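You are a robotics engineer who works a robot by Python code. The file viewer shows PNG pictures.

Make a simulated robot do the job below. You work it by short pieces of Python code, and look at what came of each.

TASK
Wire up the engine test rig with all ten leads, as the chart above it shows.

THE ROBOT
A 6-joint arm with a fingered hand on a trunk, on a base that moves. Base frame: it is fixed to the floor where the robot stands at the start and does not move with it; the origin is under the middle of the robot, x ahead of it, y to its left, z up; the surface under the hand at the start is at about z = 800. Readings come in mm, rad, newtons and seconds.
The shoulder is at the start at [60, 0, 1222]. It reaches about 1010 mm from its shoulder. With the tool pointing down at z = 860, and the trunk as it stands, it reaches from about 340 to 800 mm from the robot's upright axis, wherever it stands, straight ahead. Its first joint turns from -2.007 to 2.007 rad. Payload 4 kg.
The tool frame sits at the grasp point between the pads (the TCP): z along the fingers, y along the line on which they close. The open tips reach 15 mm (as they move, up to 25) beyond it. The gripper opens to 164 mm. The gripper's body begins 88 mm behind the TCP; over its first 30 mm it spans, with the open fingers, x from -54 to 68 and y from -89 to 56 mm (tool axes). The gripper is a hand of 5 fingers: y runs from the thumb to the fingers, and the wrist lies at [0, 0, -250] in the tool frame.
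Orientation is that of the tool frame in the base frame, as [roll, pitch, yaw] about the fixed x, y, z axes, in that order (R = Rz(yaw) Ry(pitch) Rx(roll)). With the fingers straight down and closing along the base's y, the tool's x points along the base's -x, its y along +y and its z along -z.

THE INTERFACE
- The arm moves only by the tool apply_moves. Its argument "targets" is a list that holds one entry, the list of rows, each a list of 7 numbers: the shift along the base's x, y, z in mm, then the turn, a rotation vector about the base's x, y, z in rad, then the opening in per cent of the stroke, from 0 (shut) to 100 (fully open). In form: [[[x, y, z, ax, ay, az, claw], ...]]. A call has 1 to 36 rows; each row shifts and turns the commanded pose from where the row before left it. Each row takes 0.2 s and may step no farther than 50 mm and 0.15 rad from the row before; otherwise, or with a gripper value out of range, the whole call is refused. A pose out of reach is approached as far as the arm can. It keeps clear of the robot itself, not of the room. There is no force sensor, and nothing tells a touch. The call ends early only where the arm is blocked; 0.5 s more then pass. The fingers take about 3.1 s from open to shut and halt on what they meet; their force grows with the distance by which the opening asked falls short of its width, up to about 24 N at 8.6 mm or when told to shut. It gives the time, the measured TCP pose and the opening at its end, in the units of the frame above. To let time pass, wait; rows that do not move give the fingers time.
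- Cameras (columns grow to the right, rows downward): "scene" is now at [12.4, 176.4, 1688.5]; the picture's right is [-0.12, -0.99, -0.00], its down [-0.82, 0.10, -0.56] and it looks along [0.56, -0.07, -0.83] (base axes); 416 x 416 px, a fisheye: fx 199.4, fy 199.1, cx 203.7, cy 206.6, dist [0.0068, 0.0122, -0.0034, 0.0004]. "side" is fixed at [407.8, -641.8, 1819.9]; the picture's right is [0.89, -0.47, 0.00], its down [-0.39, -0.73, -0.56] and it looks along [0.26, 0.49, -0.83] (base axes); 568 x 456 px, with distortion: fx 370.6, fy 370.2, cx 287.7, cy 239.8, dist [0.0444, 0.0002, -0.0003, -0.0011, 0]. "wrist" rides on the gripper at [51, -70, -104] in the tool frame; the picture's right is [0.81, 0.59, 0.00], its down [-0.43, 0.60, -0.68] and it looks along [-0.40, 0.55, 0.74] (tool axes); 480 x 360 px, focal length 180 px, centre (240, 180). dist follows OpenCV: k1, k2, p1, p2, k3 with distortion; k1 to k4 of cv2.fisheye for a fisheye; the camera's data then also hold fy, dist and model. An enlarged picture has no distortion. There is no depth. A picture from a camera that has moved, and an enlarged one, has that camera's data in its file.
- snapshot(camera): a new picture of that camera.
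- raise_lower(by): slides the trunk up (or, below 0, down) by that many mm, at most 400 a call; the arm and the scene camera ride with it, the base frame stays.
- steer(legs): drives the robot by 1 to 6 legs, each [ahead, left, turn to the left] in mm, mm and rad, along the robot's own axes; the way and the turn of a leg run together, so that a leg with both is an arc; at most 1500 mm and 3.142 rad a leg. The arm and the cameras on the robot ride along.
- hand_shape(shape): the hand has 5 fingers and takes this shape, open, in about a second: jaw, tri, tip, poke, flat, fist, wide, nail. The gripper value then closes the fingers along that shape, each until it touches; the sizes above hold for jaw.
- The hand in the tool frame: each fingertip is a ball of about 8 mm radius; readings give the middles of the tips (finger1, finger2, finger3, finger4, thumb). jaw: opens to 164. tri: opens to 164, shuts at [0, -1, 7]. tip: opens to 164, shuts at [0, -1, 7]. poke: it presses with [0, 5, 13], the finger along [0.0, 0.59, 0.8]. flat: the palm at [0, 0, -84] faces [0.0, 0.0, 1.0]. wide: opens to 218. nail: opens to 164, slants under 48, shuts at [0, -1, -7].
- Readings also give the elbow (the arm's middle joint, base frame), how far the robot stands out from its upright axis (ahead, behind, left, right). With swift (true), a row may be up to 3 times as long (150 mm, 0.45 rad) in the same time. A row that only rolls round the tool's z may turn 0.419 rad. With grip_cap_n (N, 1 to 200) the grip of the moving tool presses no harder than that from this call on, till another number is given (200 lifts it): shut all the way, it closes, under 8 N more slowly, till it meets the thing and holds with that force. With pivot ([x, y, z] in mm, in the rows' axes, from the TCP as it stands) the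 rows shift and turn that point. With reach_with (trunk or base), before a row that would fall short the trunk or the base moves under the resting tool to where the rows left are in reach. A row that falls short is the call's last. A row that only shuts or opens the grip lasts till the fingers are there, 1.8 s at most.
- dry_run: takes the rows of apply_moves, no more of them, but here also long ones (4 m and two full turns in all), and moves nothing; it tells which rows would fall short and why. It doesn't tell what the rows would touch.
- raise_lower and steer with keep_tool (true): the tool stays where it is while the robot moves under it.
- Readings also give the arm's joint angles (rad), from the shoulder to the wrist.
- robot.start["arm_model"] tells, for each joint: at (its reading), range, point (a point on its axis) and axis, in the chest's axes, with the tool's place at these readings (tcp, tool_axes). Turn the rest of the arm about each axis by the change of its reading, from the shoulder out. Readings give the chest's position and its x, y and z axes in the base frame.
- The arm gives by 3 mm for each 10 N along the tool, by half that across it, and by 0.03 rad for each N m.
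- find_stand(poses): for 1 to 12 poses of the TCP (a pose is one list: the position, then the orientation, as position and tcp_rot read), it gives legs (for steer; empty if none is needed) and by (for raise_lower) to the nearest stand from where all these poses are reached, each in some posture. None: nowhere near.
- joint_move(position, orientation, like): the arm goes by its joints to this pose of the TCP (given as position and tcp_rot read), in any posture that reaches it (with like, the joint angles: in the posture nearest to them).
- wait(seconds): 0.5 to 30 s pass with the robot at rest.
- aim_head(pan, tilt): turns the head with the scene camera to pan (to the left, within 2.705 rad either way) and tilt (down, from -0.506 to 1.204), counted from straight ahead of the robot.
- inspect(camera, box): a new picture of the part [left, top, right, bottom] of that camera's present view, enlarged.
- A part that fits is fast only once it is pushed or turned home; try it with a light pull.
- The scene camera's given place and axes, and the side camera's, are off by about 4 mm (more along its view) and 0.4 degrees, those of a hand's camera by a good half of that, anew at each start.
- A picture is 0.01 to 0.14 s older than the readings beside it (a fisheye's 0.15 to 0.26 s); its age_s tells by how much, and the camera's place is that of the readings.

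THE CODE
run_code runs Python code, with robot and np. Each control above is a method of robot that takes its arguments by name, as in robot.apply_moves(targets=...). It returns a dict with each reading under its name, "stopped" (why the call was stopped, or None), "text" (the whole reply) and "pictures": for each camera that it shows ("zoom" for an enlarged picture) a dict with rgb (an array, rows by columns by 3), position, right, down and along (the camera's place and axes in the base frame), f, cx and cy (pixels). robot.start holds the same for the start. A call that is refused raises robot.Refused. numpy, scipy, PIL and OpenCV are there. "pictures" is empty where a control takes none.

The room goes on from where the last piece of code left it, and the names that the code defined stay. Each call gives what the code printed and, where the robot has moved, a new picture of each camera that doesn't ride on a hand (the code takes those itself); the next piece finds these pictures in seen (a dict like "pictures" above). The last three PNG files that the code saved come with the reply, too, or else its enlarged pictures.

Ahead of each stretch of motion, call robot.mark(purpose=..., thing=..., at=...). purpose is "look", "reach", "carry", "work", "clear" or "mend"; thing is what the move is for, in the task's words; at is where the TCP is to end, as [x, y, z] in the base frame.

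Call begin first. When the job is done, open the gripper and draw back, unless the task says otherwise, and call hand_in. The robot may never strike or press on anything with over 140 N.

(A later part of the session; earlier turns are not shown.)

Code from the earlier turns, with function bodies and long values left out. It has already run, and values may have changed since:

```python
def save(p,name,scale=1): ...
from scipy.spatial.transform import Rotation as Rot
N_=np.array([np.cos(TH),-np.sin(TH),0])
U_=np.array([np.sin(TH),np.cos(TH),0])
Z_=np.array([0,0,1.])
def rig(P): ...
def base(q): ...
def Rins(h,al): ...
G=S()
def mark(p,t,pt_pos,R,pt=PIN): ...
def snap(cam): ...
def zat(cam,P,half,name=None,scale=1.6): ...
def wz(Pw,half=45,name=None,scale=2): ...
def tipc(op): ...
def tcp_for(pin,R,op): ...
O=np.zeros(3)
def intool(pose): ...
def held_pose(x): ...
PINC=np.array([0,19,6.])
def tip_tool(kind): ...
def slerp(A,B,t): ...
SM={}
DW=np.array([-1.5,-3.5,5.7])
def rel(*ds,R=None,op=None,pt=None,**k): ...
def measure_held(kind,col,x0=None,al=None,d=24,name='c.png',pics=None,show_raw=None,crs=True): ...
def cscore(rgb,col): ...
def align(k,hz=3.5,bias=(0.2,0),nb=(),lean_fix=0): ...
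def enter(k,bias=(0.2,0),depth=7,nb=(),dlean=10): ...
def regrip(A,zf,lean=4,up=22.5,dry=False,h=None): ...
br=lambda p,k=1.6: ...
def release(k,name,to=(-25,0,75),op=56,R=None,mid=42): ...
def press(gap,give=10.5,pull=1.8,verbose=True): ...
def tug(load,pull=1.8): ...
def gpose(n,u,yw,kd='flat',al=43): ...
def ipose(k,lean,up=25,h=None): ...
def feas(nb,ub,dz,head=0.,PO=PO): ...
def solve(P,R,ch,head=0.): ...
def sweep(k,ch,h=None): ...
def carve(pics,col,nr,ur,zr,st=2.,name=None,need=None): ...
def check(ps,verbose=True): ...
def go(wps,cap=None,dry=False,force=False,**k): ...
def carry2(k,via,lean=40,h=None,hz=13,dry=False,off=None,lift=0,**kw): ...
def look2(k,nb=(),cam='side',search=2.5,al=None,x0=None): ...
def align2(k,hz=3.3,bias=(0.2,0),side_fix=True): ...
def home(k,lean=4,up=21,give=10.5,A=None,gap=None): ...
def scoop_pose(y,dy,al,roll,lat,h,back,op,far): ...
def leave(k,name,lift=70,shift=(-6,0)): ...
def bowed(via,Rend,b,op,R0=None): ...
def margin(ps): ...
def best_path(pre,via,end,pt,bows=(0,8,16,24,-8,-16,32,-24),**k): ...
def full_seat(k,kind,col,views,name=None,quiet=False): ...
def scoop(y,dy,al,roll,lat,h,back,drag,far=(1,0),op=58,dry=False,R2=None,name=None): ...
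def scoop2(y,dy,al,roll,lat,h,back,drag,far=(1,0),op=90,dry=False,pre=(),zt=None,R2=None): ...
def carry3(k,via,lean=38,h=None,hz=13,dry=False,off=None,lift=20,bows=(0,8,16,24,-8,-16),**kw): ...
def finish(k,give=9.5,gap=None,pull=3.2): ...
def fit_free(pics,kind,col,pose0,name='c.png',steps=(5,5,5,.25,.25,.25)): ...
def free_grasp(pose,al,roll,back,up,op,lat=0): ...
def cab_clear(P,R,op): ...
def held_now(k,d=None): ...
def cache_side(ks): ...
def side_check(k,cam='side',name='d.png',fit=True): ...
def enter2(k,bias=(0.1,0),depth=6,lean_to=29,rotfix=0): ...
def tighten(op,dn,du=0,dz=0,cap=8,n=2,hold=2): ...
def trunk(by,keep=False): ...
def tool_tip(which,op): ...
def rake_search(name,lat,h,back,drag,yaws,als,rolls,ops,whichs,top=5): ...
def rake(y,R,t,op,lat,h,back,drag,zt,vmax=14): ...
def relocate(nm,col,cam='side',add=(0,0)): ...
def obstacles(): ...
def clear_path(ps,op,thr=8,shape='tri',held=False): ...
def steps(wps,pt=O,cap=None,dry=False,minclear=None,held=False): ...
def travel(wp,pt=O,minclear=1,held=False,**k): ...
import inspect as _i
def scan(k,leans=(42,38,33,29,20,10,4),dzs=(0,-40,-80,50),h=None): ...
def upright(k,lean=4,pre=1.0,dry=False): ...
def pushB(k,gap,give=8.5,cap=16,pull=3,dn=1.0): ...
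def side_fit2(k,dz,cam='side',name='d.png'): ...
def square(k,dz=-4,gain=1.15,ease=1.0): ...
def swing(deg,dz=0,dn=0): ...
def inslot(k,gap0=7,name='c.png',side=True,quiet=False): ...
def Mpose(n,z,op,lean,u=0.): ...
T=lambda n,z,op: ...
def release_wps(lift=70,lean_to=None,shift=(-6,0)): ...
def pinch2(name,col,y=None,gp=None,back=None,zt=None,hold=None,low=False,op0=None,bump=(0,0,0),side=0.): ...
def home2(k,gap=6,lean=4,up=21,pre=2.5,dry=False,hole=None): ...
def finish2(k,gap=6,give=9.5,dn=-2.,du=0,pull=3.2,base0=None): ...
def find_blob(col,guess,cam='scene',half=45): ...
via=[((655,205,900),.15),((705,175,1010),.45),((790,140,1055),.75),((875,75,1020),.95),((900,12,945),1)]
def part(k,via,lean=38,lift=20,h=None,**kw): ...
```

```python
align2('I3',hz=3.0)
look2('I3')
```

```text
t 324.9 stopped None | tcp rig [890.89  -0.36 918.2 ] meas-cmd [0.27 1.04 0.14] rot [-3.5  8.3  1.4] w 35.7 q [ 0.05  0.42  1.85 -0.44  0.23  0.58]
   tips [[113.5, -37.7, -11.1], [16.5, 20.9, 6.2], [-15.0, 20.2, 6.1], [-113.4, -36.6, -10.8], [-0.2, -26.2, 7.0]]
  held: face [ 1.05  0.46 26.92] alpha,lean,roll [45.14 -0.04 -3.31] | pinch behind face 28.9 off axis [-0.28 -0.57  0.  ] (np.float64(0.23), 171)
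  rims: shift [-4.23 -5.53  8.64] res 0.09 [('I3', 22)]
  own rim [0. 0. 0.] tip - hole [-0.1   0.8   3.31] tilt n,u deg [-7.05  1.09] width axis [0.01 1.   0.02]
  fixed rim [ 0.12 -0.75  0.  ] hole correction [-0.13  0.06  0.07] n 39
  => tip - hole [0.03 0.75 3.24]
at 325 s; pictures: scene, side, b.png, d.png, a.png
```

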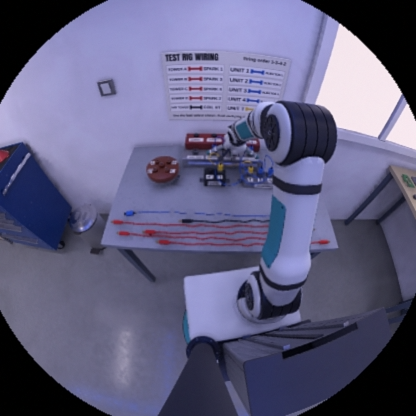

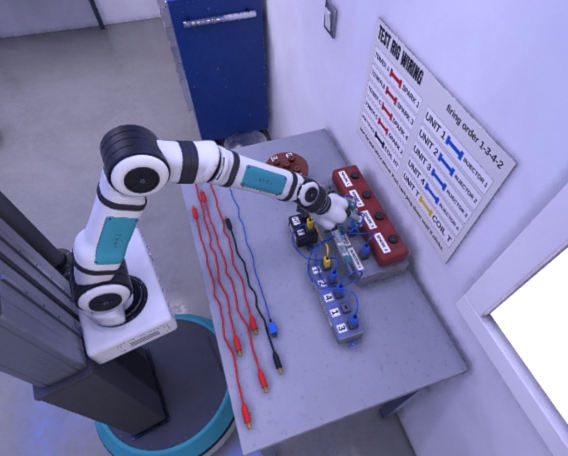

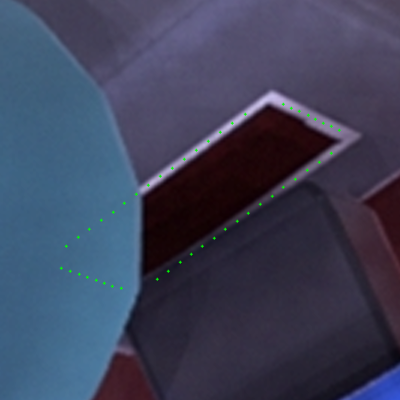

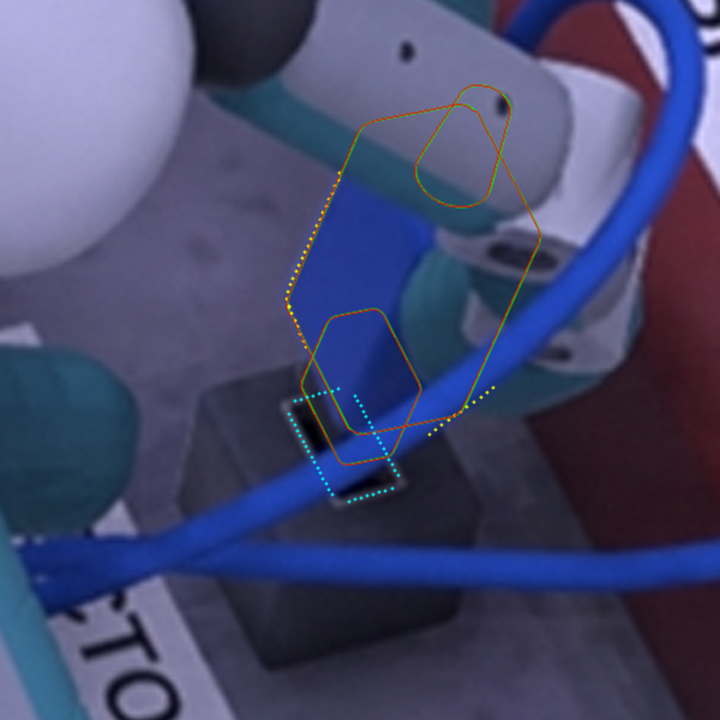

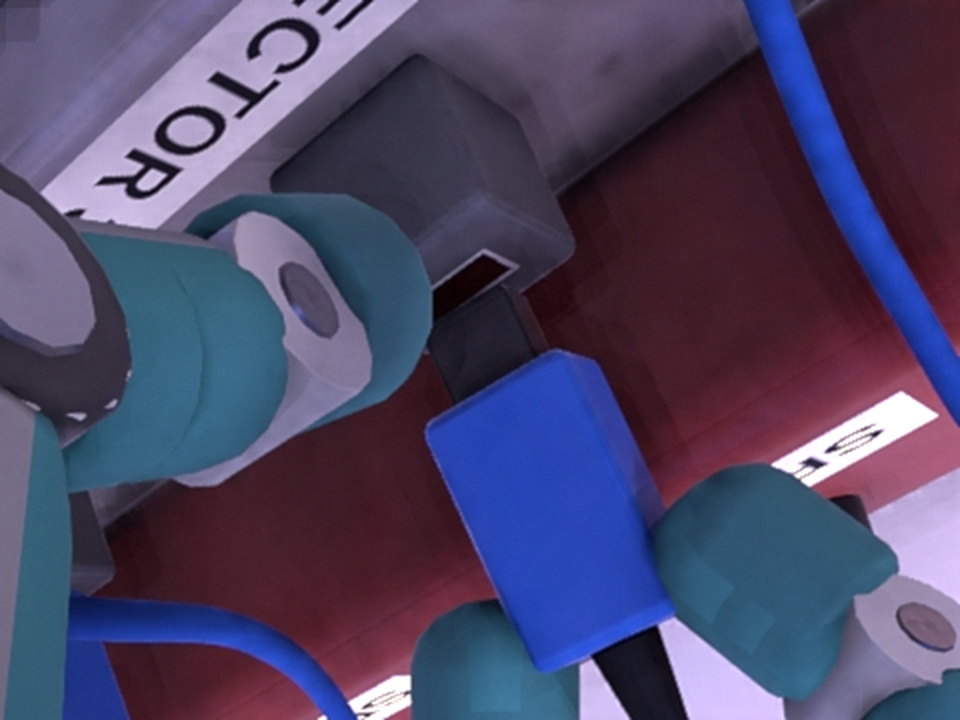

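```python
enter2('I3',depth=6.5)
inslot('I3',6)
zat('side',base(SM['I3']+[0,-20,40]),45,'s.png');
```

```text
t 326.4 stopped None | tcp rig [886.15  -0.49 911.6 ] meas-cmd [1.35 0.9  0.59] rot [-2.9  1.1  0.8] w 35.3 q [ 0.05  0.47  1.74 -0.19  0.44  0.33]
   tips [[113.5, -37.7, -11.1], [13.7, 20.9, 7.6], [-15.3, 21.9, 6.6], [-113.4, -36.6, -10.8], [-0.2, -26.2, 7.0]]
  held: face [ 0.34  9.06 28.22] alpha,lean,roll [25.82 -1.76 -1.38] | pinch behind face 24.3 off axis [-1.93  1.86 -0.  ] (np.float64(0.44), 186)
  load 0.9 gap about 8.5 face - hole [ 0.13 -0.76] tilt [ 3.01 -1.99]
   I3 gap 7.5 n 0.2 u 0.1 top back 2.4 top right 0.9 yaw -1.9 depth 0.1 0.36 [119, 60] rim [-4.4  -6.3   8.03] 28
at 326 s; pictures: scene, side, b.png, c.png, s.png
```

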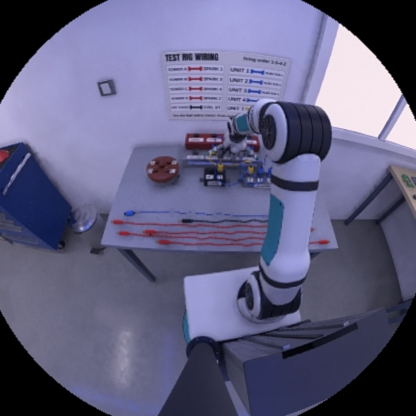

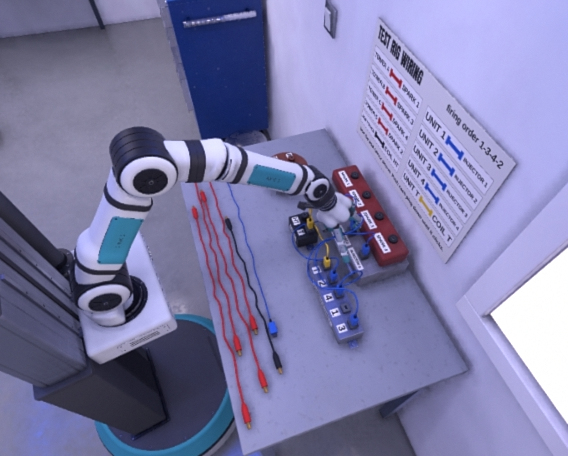

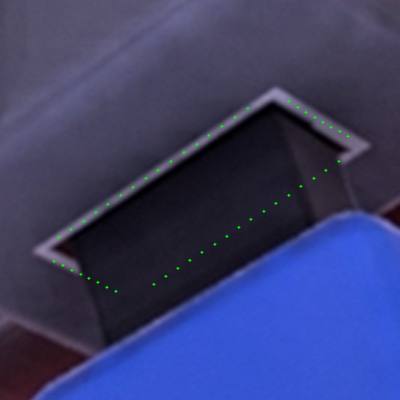

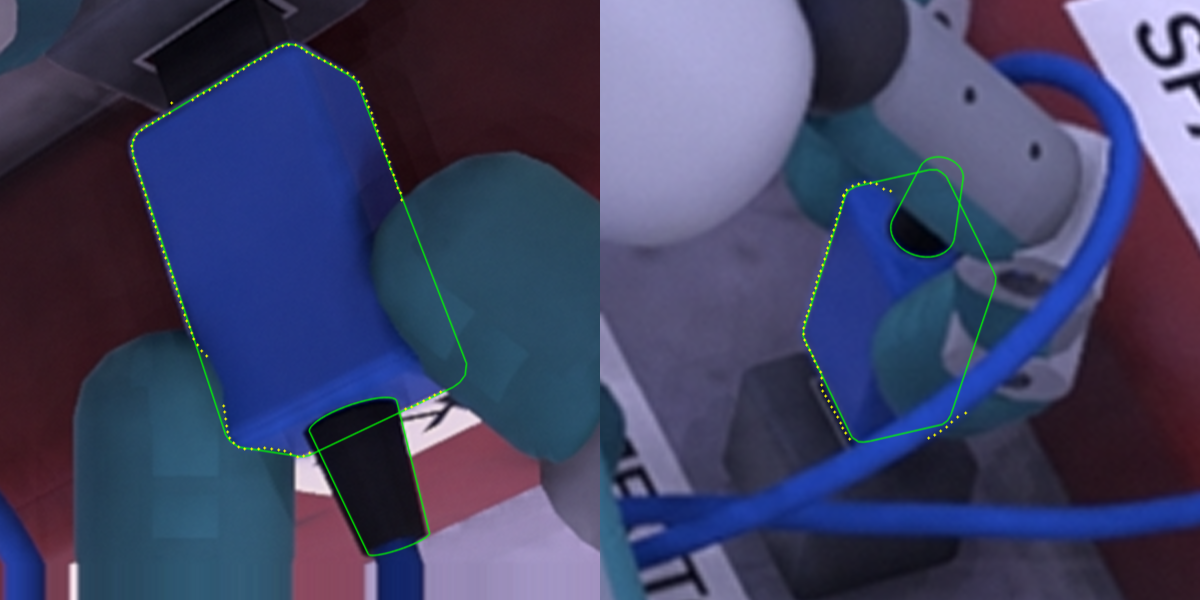

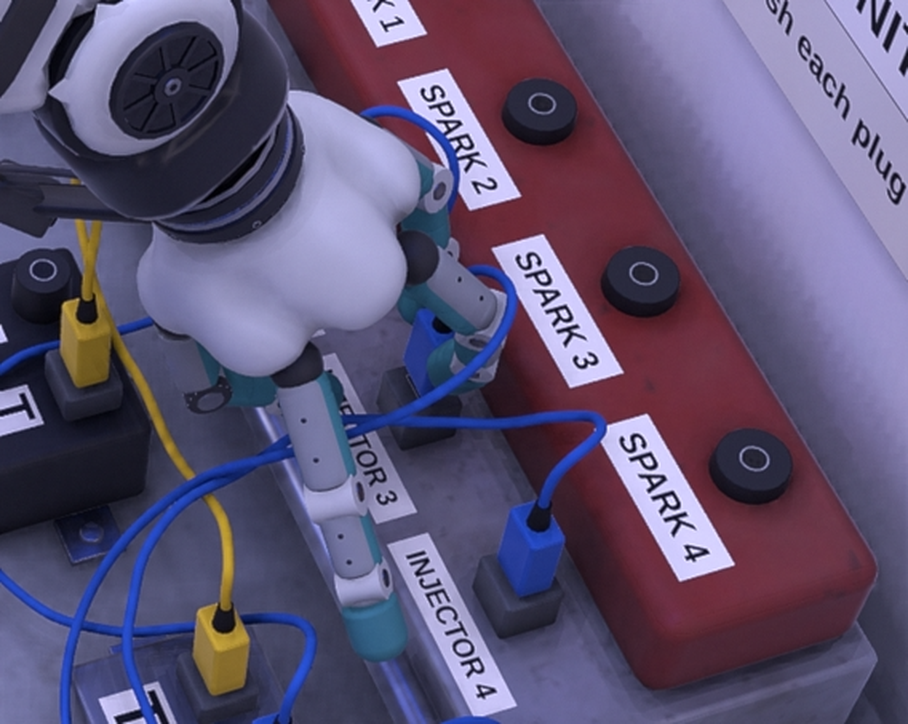

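```python
def firm(k,op=30,dz=-3.5,gain=1.1):
    w,Rp=G.slot; mid=(G.tips[1]+G.tips[2])/2; o0=G.open; M=G.cP+G.cR@tipc(o0)
    hgt=rig(G.P+G.R@mid)[2]-G.hole[2]; sh=(Rp[:,2]*[1,1,0])*hgt*.7
    R1=Rot.from_rotvec(-Z_*np.radians(w[5]*gain if G.kind=='flat' else 0)).as_matrix()@G.cR; Rh=slerp(G.cR,R1,.6)
    wp=[(tcp_for(M+sh*.6,Rh,op),Rh,op),(tcp_for(M+sh,R1,op),R1,op),(tcp_for(M+sh+[0,0,dz*.5],R1,op),R1,op),(tcp_for(M+sh+[0,0,dz],R1,op),R1,op)]
    mark('work',G.thing,wp[-1][0],R1,O); steps(wp,pt=O); print('  load',(G.P-G.cP)[2]-G.mc0)
firm('I3')
inslot('I3',6)
```

```text
t 327.7 stopped None | tcp rig [886.52  -2.86 909.1 ] meas-cmd [ 0.75 -0.99  0.51] rot [-6.8  5.1  3.5] w 29.5 q [ 0.07  0.47  1.74 -0.14  0.44  0.24]
   tips [[111.6, -36.6, -10.4], [14.5, 19.6, 6.9], [-15.1, 19.4, 7.1], [-111.5, -36.0, -9.8], [0.7, -23.5, 7.2]]
  load 0.8179587392362464
   I3 gap 7.5 n 0.9 u 0.0 top back 7.2 top right 2.1 yaw 0.9 depth -1.6 0.37 [109, 60] rim [-4.62 -5.14  8.94] 28
at 328 s; pictures: scene, side, b.png, c.png
```

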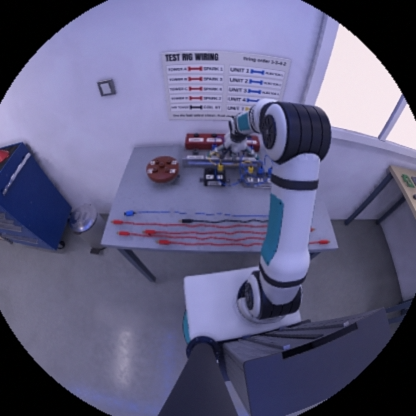

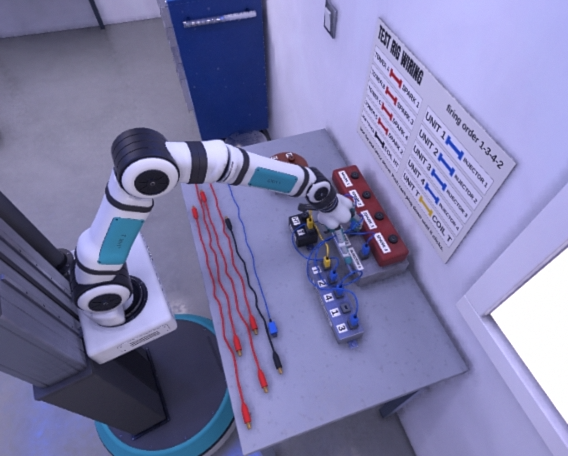

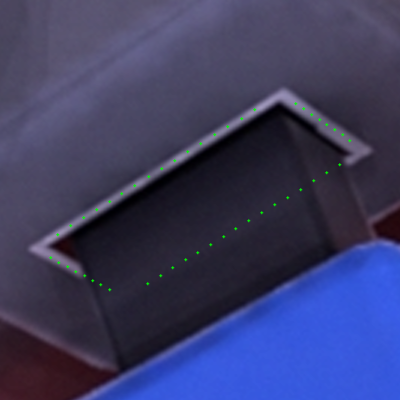

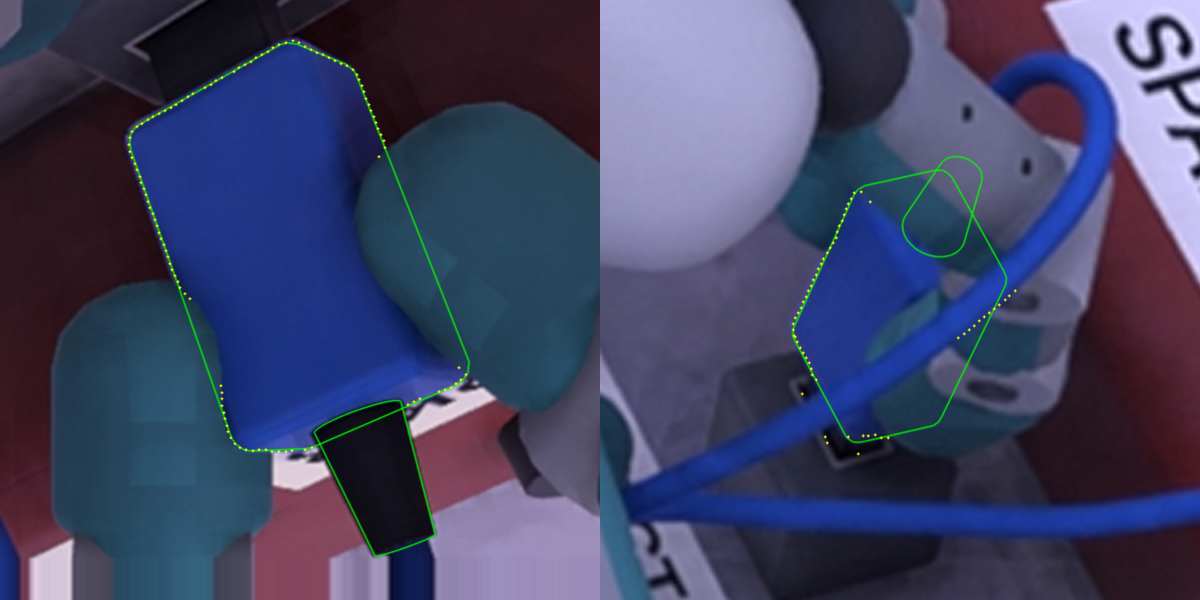

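```python
z0=G.P[2]; rel([-3,.8,.8],[-2.3,.4,-.5],[0,0,-2.5],pt=PINC,vmax=3.3,ease=False); print(z0-G.P[2],(G.P-G.cP)[2]-G.mc0)
inslot('I3',6)
```

```text
t 329.2 stopped None | tcp rig [882.08   0.29 907.7 ] meas-cmd [1.61 0.97 1.31] rot [-4.9  3.   2.5] w 30.6 q [ 0.06  0.46  1.76 -0.15  0.43  0.25]
   tips [[113.9, -36.8, -11.0], [15.2, 18.2, 5.9], [-14.8, 18.9, 7.0], [-113.2, -35.9, -10.8], [0.7, -23.5, 7.2]]
1.3999999999999773 1.6179587392363146
   I3 gap 8.6 n -0.0 u 0.4 top back -7.0 top right 0.2 yaw 0.5 depth 0.7 0.42 [94, 61] rim [-4.32 -5.    7.23] 25
at 329 s; pictures: scene, side, b.png, c.png
```

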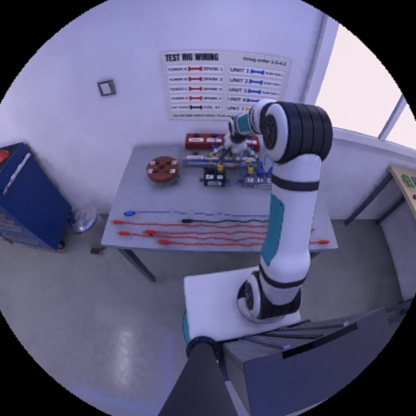

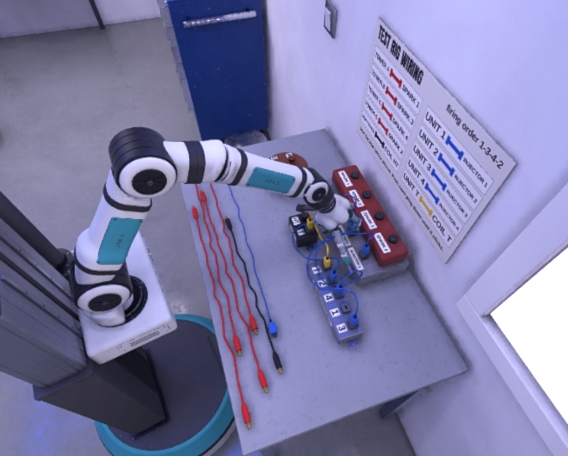

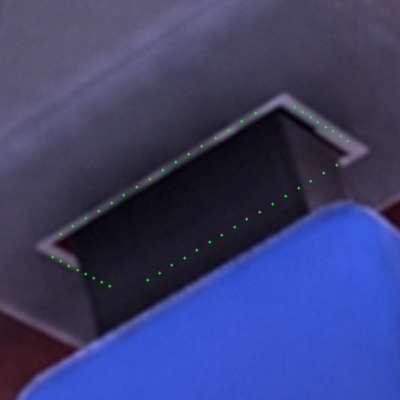

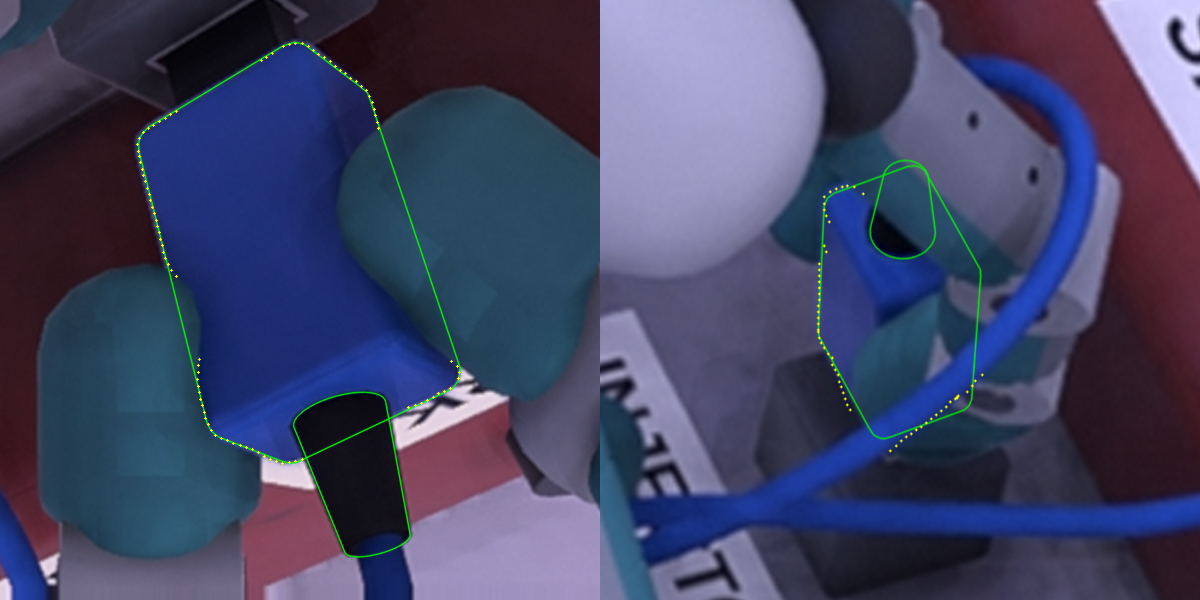

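```python
def pinch_at(k):
    w,Rp=G.slot; o=G.slot_o; face=base(SM[k]+o+[w[1],w[2],0])-Rp[:,2]*w[0]; out=[]
    for t in G.tips[[1,2,4]]:
        d=(G.cP+G.R@t-face)@Rp; out.append([d[0],d[1],-d[2]])
    print('  tips in the plug (left, back, above face):',np.round(out,1).tolist()); return np.array(out)
src=_i.getsource(inslot).replace("R=mk(w,0)[1]; G.slot=(w,R)","R=mk(w,0)[1]; G.slot=(w,R); G.slot_o=o+rig(ray*w[6]); pinch_at(k)")
exec(src); G.inslot_src=src
inslot('I3',7,side=False)
pic=wz(base(G.hole+[0,0,1]),18); save(np.clip(pic['rgb']*2.6,0,255).astype(np.uint8),'a.png',2)
```

```text
tips in the plug (left, back, above face): [[15.1, -2.9, 20.3], [-14.9, -3.3, 19.9], [2.3, -41.7, 3.5]]
   I3 gap 8.5 n 0.1 u 0.4 top back -6.7 top right 0.3 yaw 1.0 depth 0.6 0.34 [99] rim [-4.41 -4.96  7.29] 25
at 329 s; pictures: b.png, c.png, a.png
```

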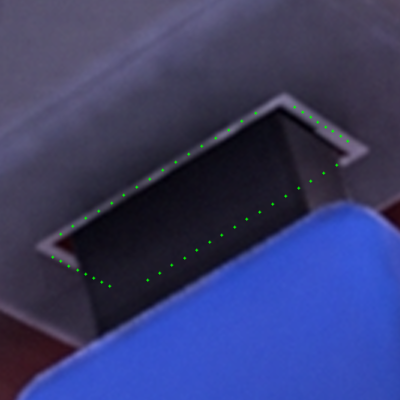

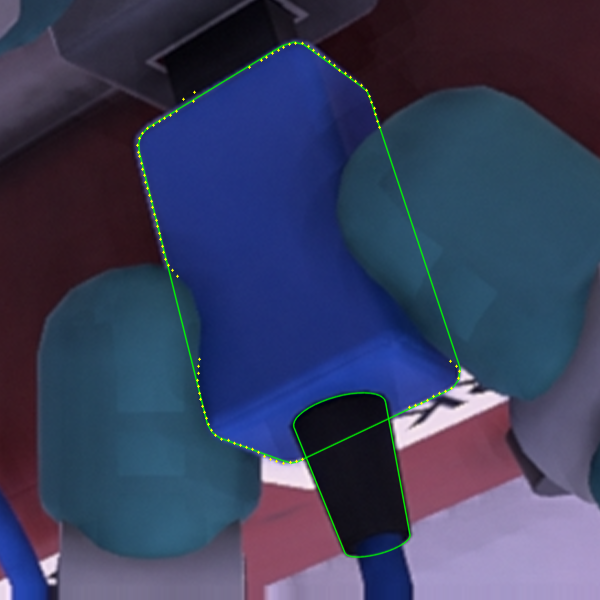

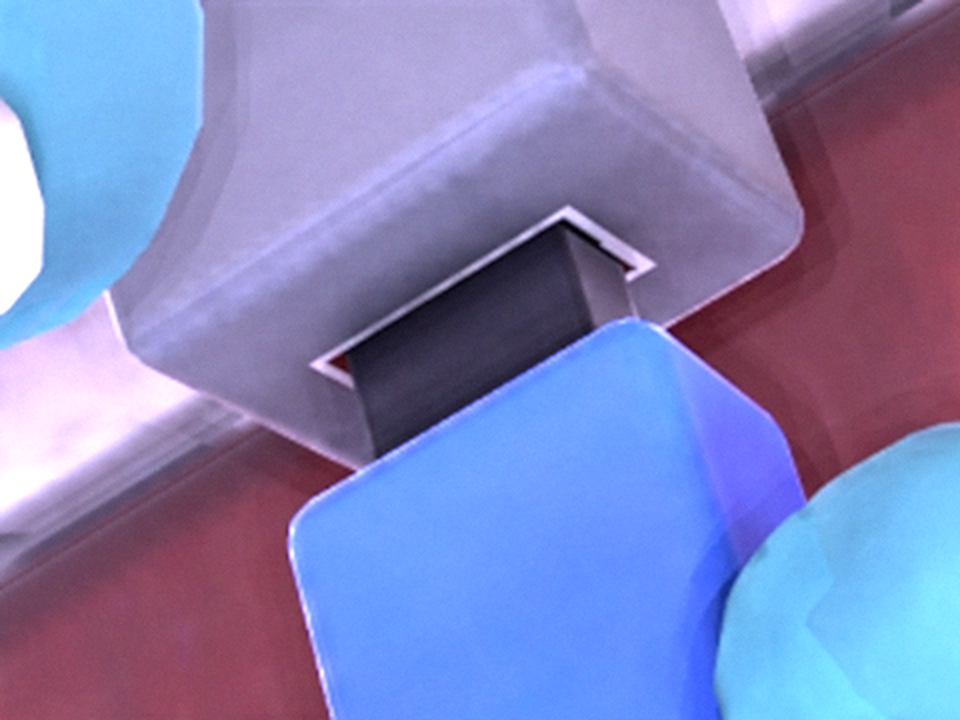

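```python
z0=G.P[2]; R=G.cR; P=G.cP
steps([(P+base(d),R,G.open) for d in ([1.3,0,-.3],[2.3,0,-1],[3,0,-2],[3.2,0,-3.2])],pt=O); print(z0-G.P[2],(G.P-G.cP)[2]-G.mc0)
inslot('I3',6)
```

```text
t 330.5 stopped None | tcp rig [885.01  -1.58 903.7 ] meas-cmd [ 1.34 -0.9   0.51] rot [-5.7  7.1  0.5] w 28.6 q [ 0.06  0.47  1.75 -0.15  0.43  0.25]
   tips [[113.9, -36.8, -11.0], [14.7, 18.1, 7.0], [-14.2, 17.9, 6.8], [-113.2, -35.9, -10.8], [0.7, -23.5, 7.2]]
4.0 0.8179587392363601
  tips in the plug (left, back, above face): [[14.2, -2.6, 17.5], [-14.6, -4.2, 17.7], [1.9, -40.3, -1.2]]
   I3 gap 5.9 n 0.1 u 0.3 top back -2.1 top right -0.0 yaw 0.6 depth 0.4 0.31 [88, 55] rim [-3.62 -4.8   7.97] 18
at 330 s; pictures: scene, side, b.png, c.png
```

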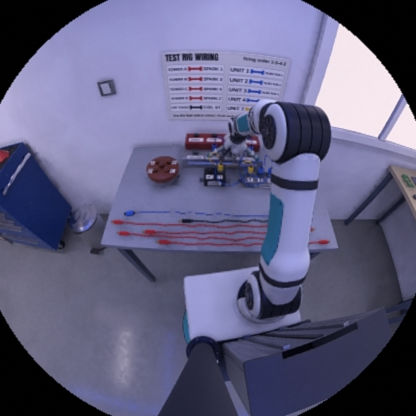

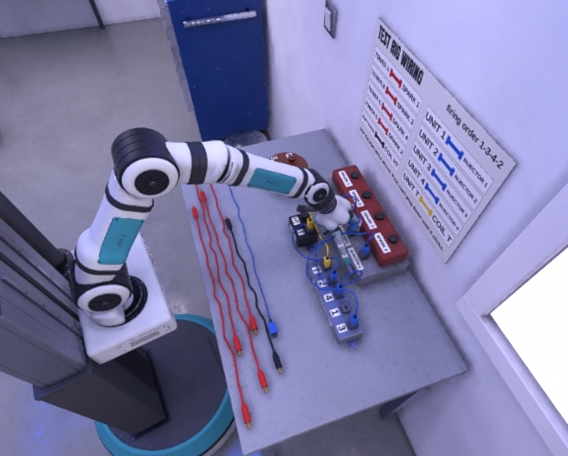

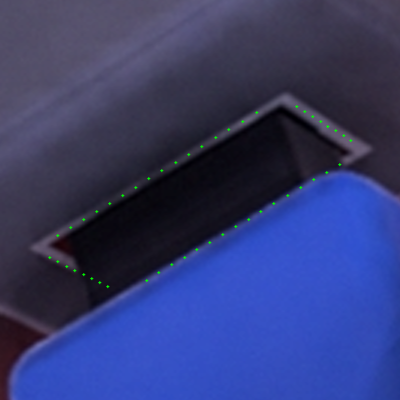

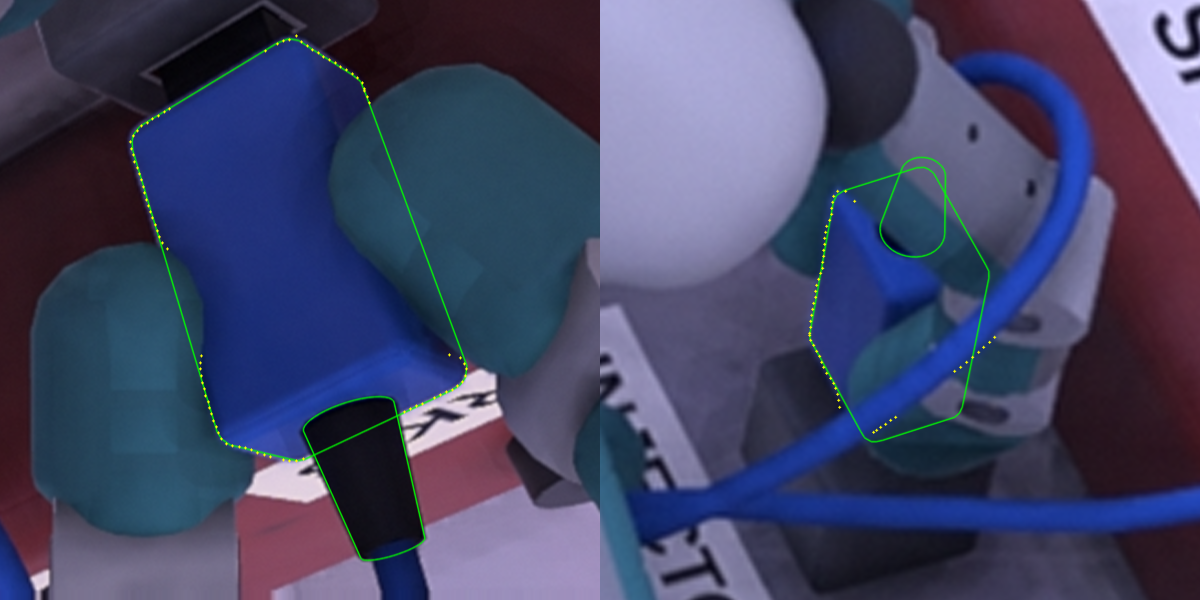

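```python
G.hole=SM['I3']+[-3.6,-5.0,8.2]
home2('I3',gap=6,pre=1.0,up=22)
```

```text
near: {'f3-cover': (3.3, 5), 'f2-cover': (3.3, 5)}
t 333.3 stopped None | tcp rig [909.42  -1.72 918.4 ] meas-cmd [ 1.91 -0.32  0.75] rot [3.  7.2 0.9] w 27.3 q [0.09 0.77 1.13 0.   1.17 0.07]
   tips [[92.3, -30.1, 3.8], [15.1, 11.1, 3.3], [-15.5, 10.1, 2.6], [-91.5, -29.3, 4.3], [-0.5, -5.9, -1.1]]
  tips [array([13.69, 14.79, 33.25]), array([ 12.68, -15.81,  33.79]), array([-3.54, -0.83, 36.53])]
at 333 s; pictures: scene, side, a.png
```

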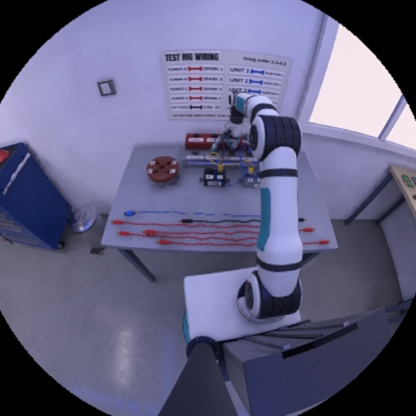

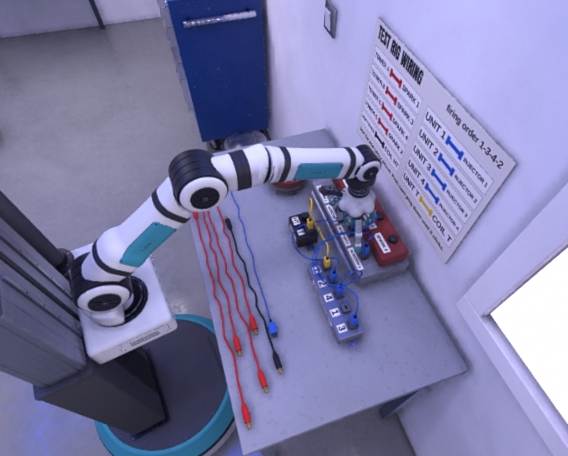

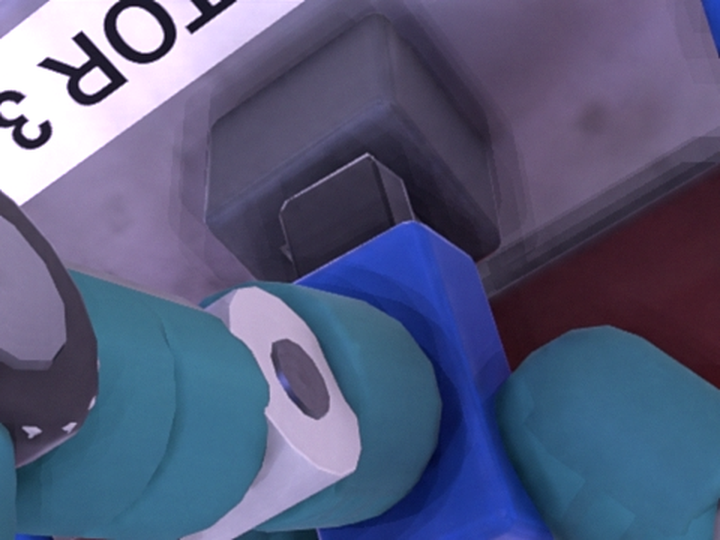

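```python
pose=measure_held('flat','blue',al=32,d=20,name='c.png')
print(rig(pose[0]+pose[1][:,2]*10.9)-G.hole, rig(pose[1][:,2]))
print([ ((G.cP+G.R@t-pose[0])@pose[1]).round(1) for t in G.tips[[1,2,4]]])
zat('side',base(SM['I3']+[0,-10,40]),40,'s.png'); p=snap('wrist'); save(br(p,1.4),'w.png',2)
```

```text
held: face [ 2.78 -5.77 20.76] alpha,lean,roll [30.53  2.56 -1.15] | pinch behind face 23.8 off axis [-2.02  5.01  0.  ] (np.float64(0.3), 165)
[-8.89  3.35  4.28] [-0.45  0.05 -0.89]
[array([ 13.2,   5.9, -23. ]), array([-17.3,   4.1, -24.5]), array([ -2.2, -11.3, -18.9])]
at 333 s; pictures: c.png, s.png, w.png
```

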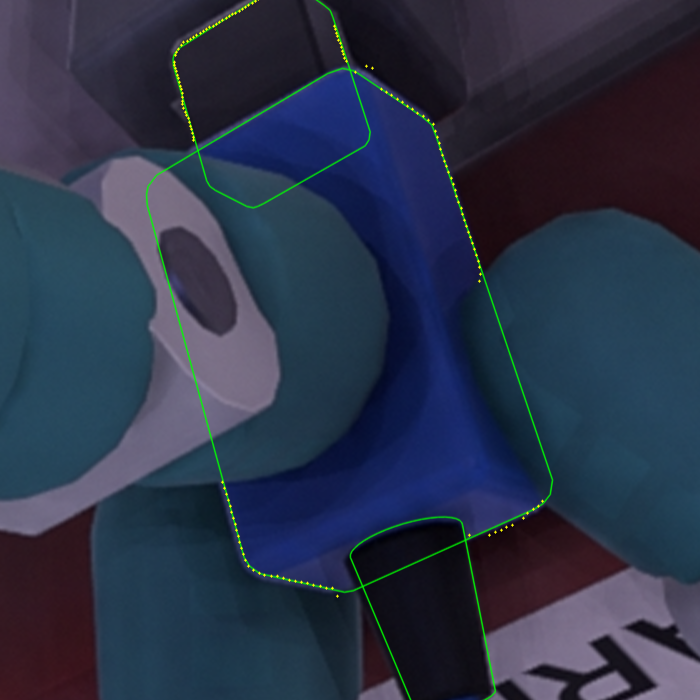

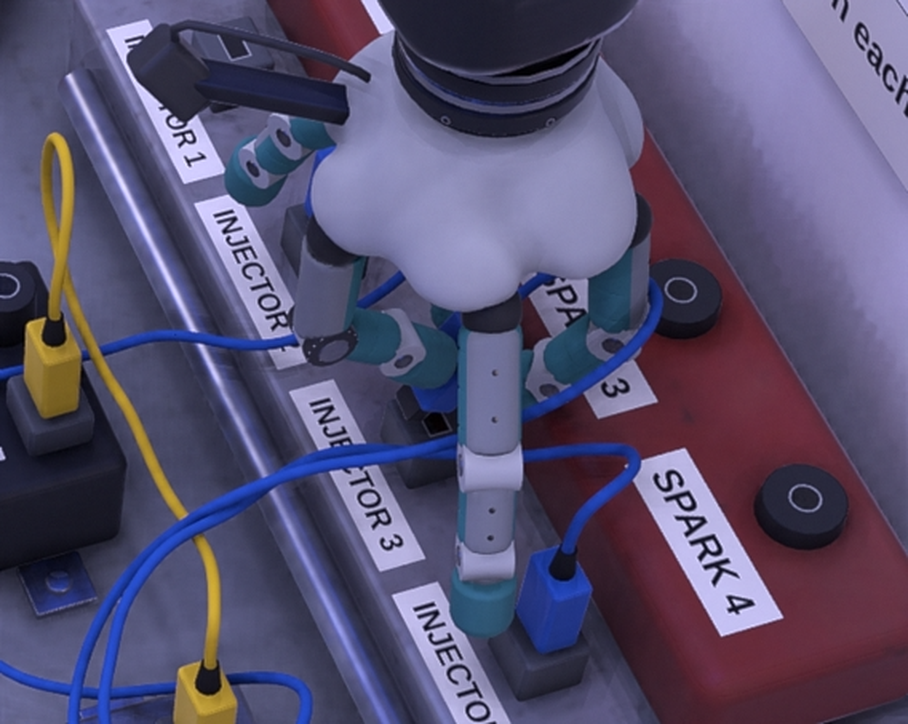

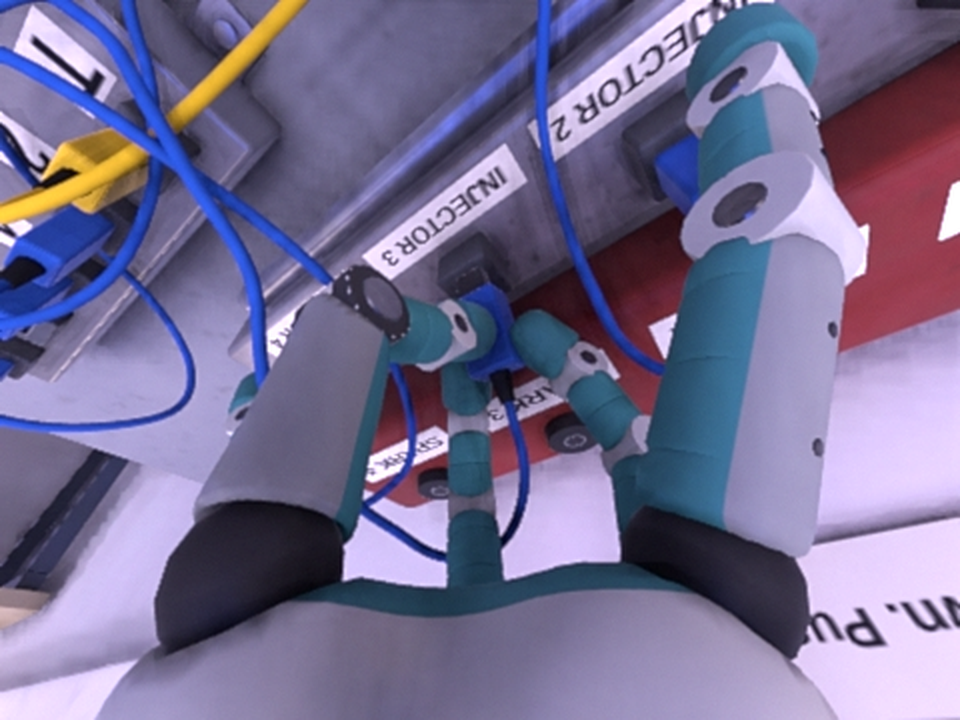

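```python
mark('mend',G.thing,G.cP+base([-50,0,10]),G.cR,O)
rel([-8,0,8],[-42,-4,3],pt=O,vmax=22)
zat('side',base(SM['I3']+[-20,-10,40]),40,'s.png'); p=snap('wrist'); save(br(p,1.4),'w.png',2)
```

```text
t 334.6 stopped None | tcp rig [858.09  -5.48 929.4 ] meas-cmd [ 0.58 -0.08  0.75] rot [3.  5.2 0.9] w 23.4 q [0.09 0.61 1.39 0.   1.08 0.06]
   tips [[91.0, -28.5, 4.5], [15.1, 9.7, 4.2], [-13.6, 10.6, 3.9], [-90.1, -29.0, 5.4], [-0.1, -4.8, -0.1]]
at 335 s; pictures: scene, side, s.png, w.png
```

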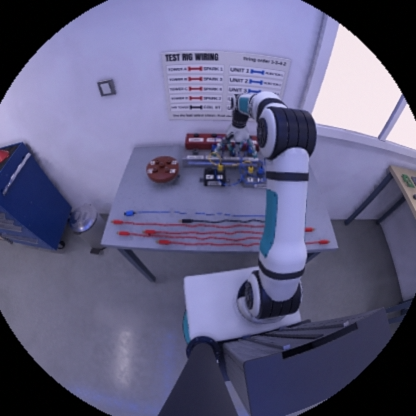

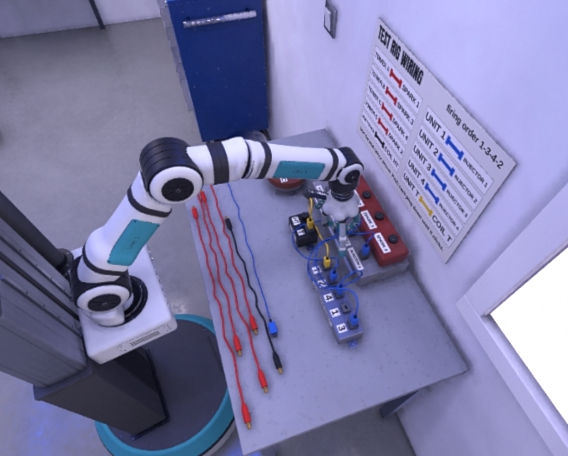

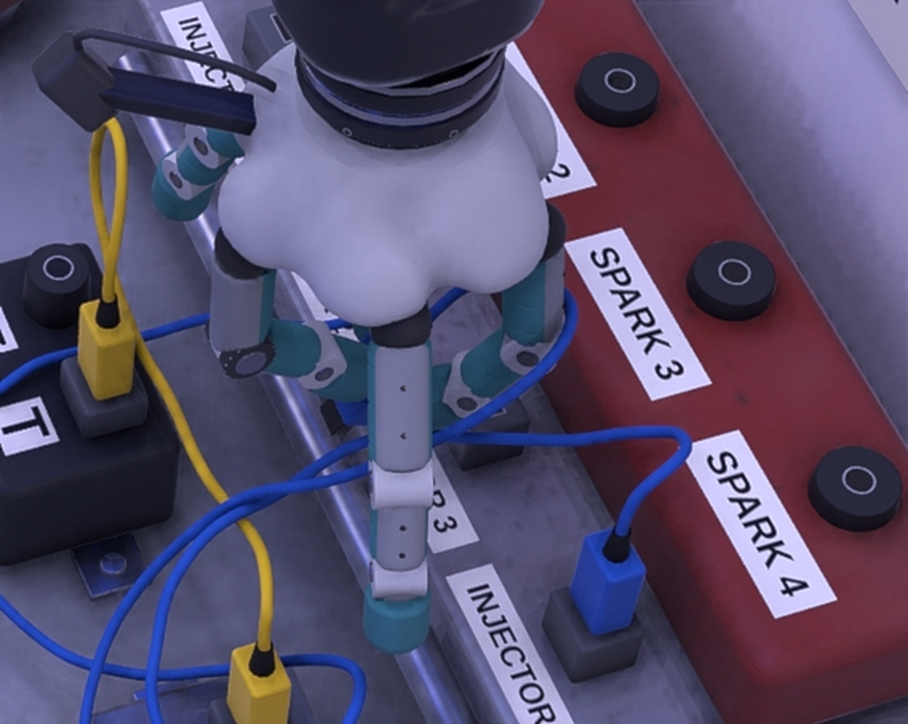

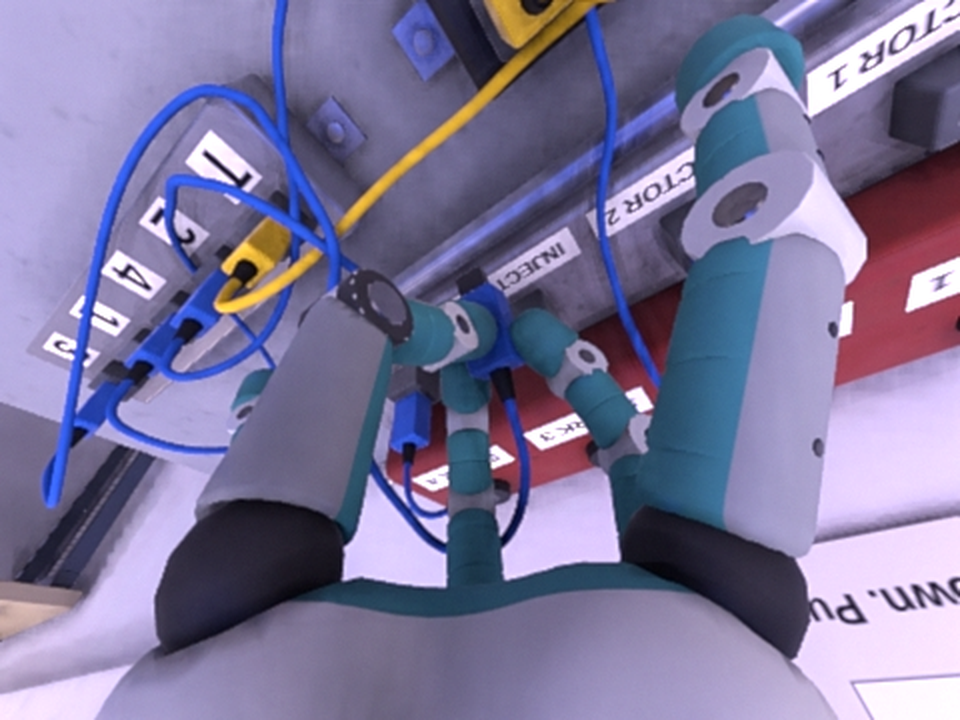

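```python
pose=measure_held('flat','blue',x0=G.hx); print([ ((G.cP+G.R@t-pose[0])@pose[1]).round(1) for t in G.tips[[1,2,4]]])
tt=tip_tool('flat'); Rw=np.stack([U_,N_,-Z_],1); Ri=Rw@G.held[1].T; print(np.degrees(np.arccos(-Ri[2,2])))
t0=G.cP+G.cR@tt; tg=base(SM['I3']+[-4.0,-5.5,8.4+9])
wp=[(t0*.5+tg*.5+[0,0,6],slerp(G.cR,Ri,.55),G.open),(tg,Ri,G.open)]
ps=go(wp,pt=tt,dry=True,vmax=18); G.target=None; clear_path(ps,14,held=True)
mark('mend',G.thing,tg-[0,0,9],Ri,tt); go(wp,pt=tt,vmax=18); G.off=np.array([-4.0,-5.5,8.4])
look2('I3')
```

```text
held: face [ 2.8  -6.05 21.29] alpha,lean,roll [30.04  1.75  0.33] | pinch behind face 23.1 off axis [-1.32  5.4  -0.  ] (np.float64(0.26), 162)
[array([ 13. ,   5. , -22.3]), array([-15.7,   5.8, -23.9]), array([ -2.4,  -9.6, -19.2])]
30.08282359818229
  rows 6 q end [ 0.07  0.48  1.69 -0.15  0.46  0.19] min|J6| 0.46 max step 0.15
t 336.2 stopped None | tcp rig [901.37  -3.28 924.3 ] meas-cmd [0.18 0.8  0.06] rot [2.4 7.7 2.9] w 23.4 q [ 0.07  0.48  1.68 -0.14  0.47  0.18]
   tips [[89.6, -29.1, 4.9], [15.1, 9.7, 4.2], [-13.6, 10.6, 3.9], [-90.1, -29.0, 5.4], [0.0, -4.6, -0.9]]
  held: face [ 2.67 -5.61 21.84] alpha,lean,roll [30.64  2.27 -1.44] | pinch behind face 23.4 off axis [-1.1   4.46 -0.  ] (np.float64(0.3), 167)
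  rims: shift [-2.56 -5.7   7.4 ] res 0.17 [('I3', 48)]
  own rim [0. 0. 0.] tip - hole [-1.16  0.25  9.71] tilt n,u deg [-1.05  0.66] width axis [-0.03  1.    0.01]
  fixed rim [ 0.12 -0.75  0.  ] hole correction [-1.59  0.66  1.28] n 45
  => tip - hole [ 0.44 -0.4   8.43]
at 336 s; pictures: scene, side, b.png, d.png, a.png
```

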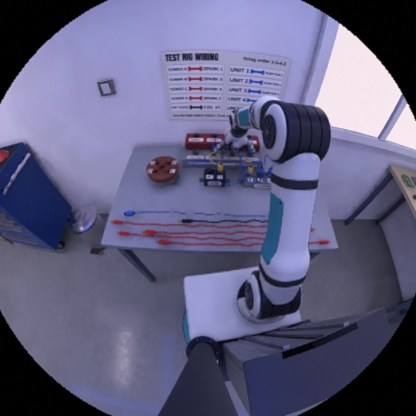

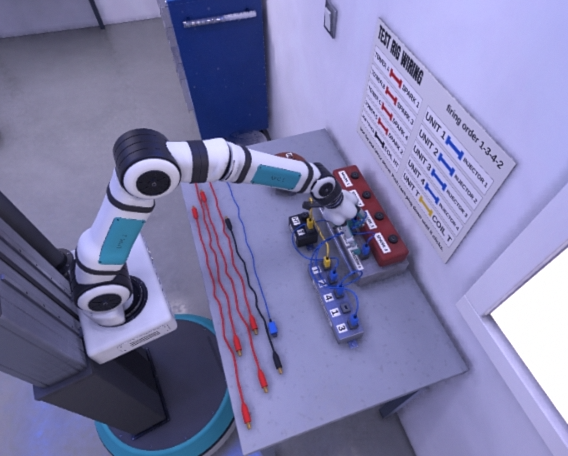

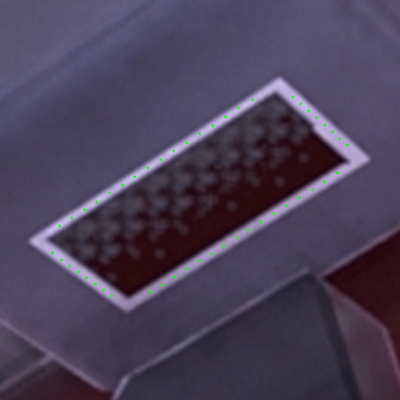

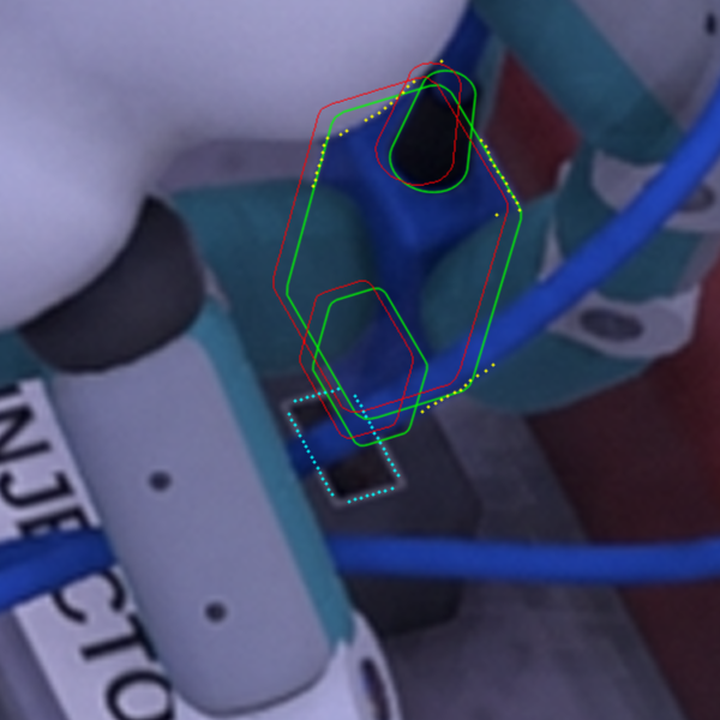

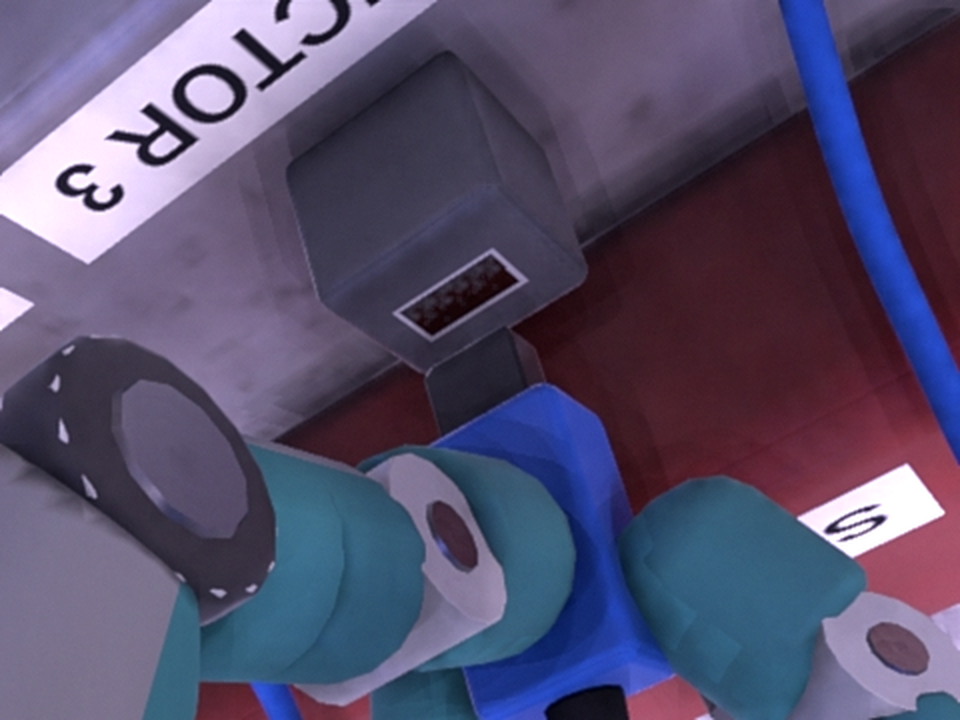

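```python
align2('I3',hz=2.0,bias=(0,0))
look2('I3')
```

```text
t 337.1 stopped None | tcp rig [901.29  -2.79 919.3 ] meas-cmd [0.6  0.3  1.47] rot [-3.2  7.8  7. ] w 23.4 q [ 0.05  0.49  1.68 -0.22  0.47  0.28]
   tips [[89.6, -29.1, 4.9], [15.1, 9.7, 4.2], [-13.6, 10.6, 3.9], [-90.1, -29.0, 5.4], [0.0, -4.6, -0.9]]
  held: face [ 2.75 -5.88 21.55] alpha,lean,roll [30.88  2.11 -2.14] | pinch behind face 23.3 off axis [-1.32  4.73  0.  ] (np.float64(0.31), 141)
  rims: shift [-3.71 -5.35  7.46] res 0.24 [('I3', 33)]
  own rim [0. 0. 0.] tip - hole [-0.88  0.21  3.32] tilt n,u deg [-1.29 -0.49] width axis [-0.02  1.   -0.01]
  fixed rim [ 0.12 -0.75  0.  ] hole correction [-1.14  0.53  0.87] n 49
  => tip - hole [ 0.26 -0.32  2.46]
at 337 s; pictures: scene, side, b.png, d.png, a.png
```

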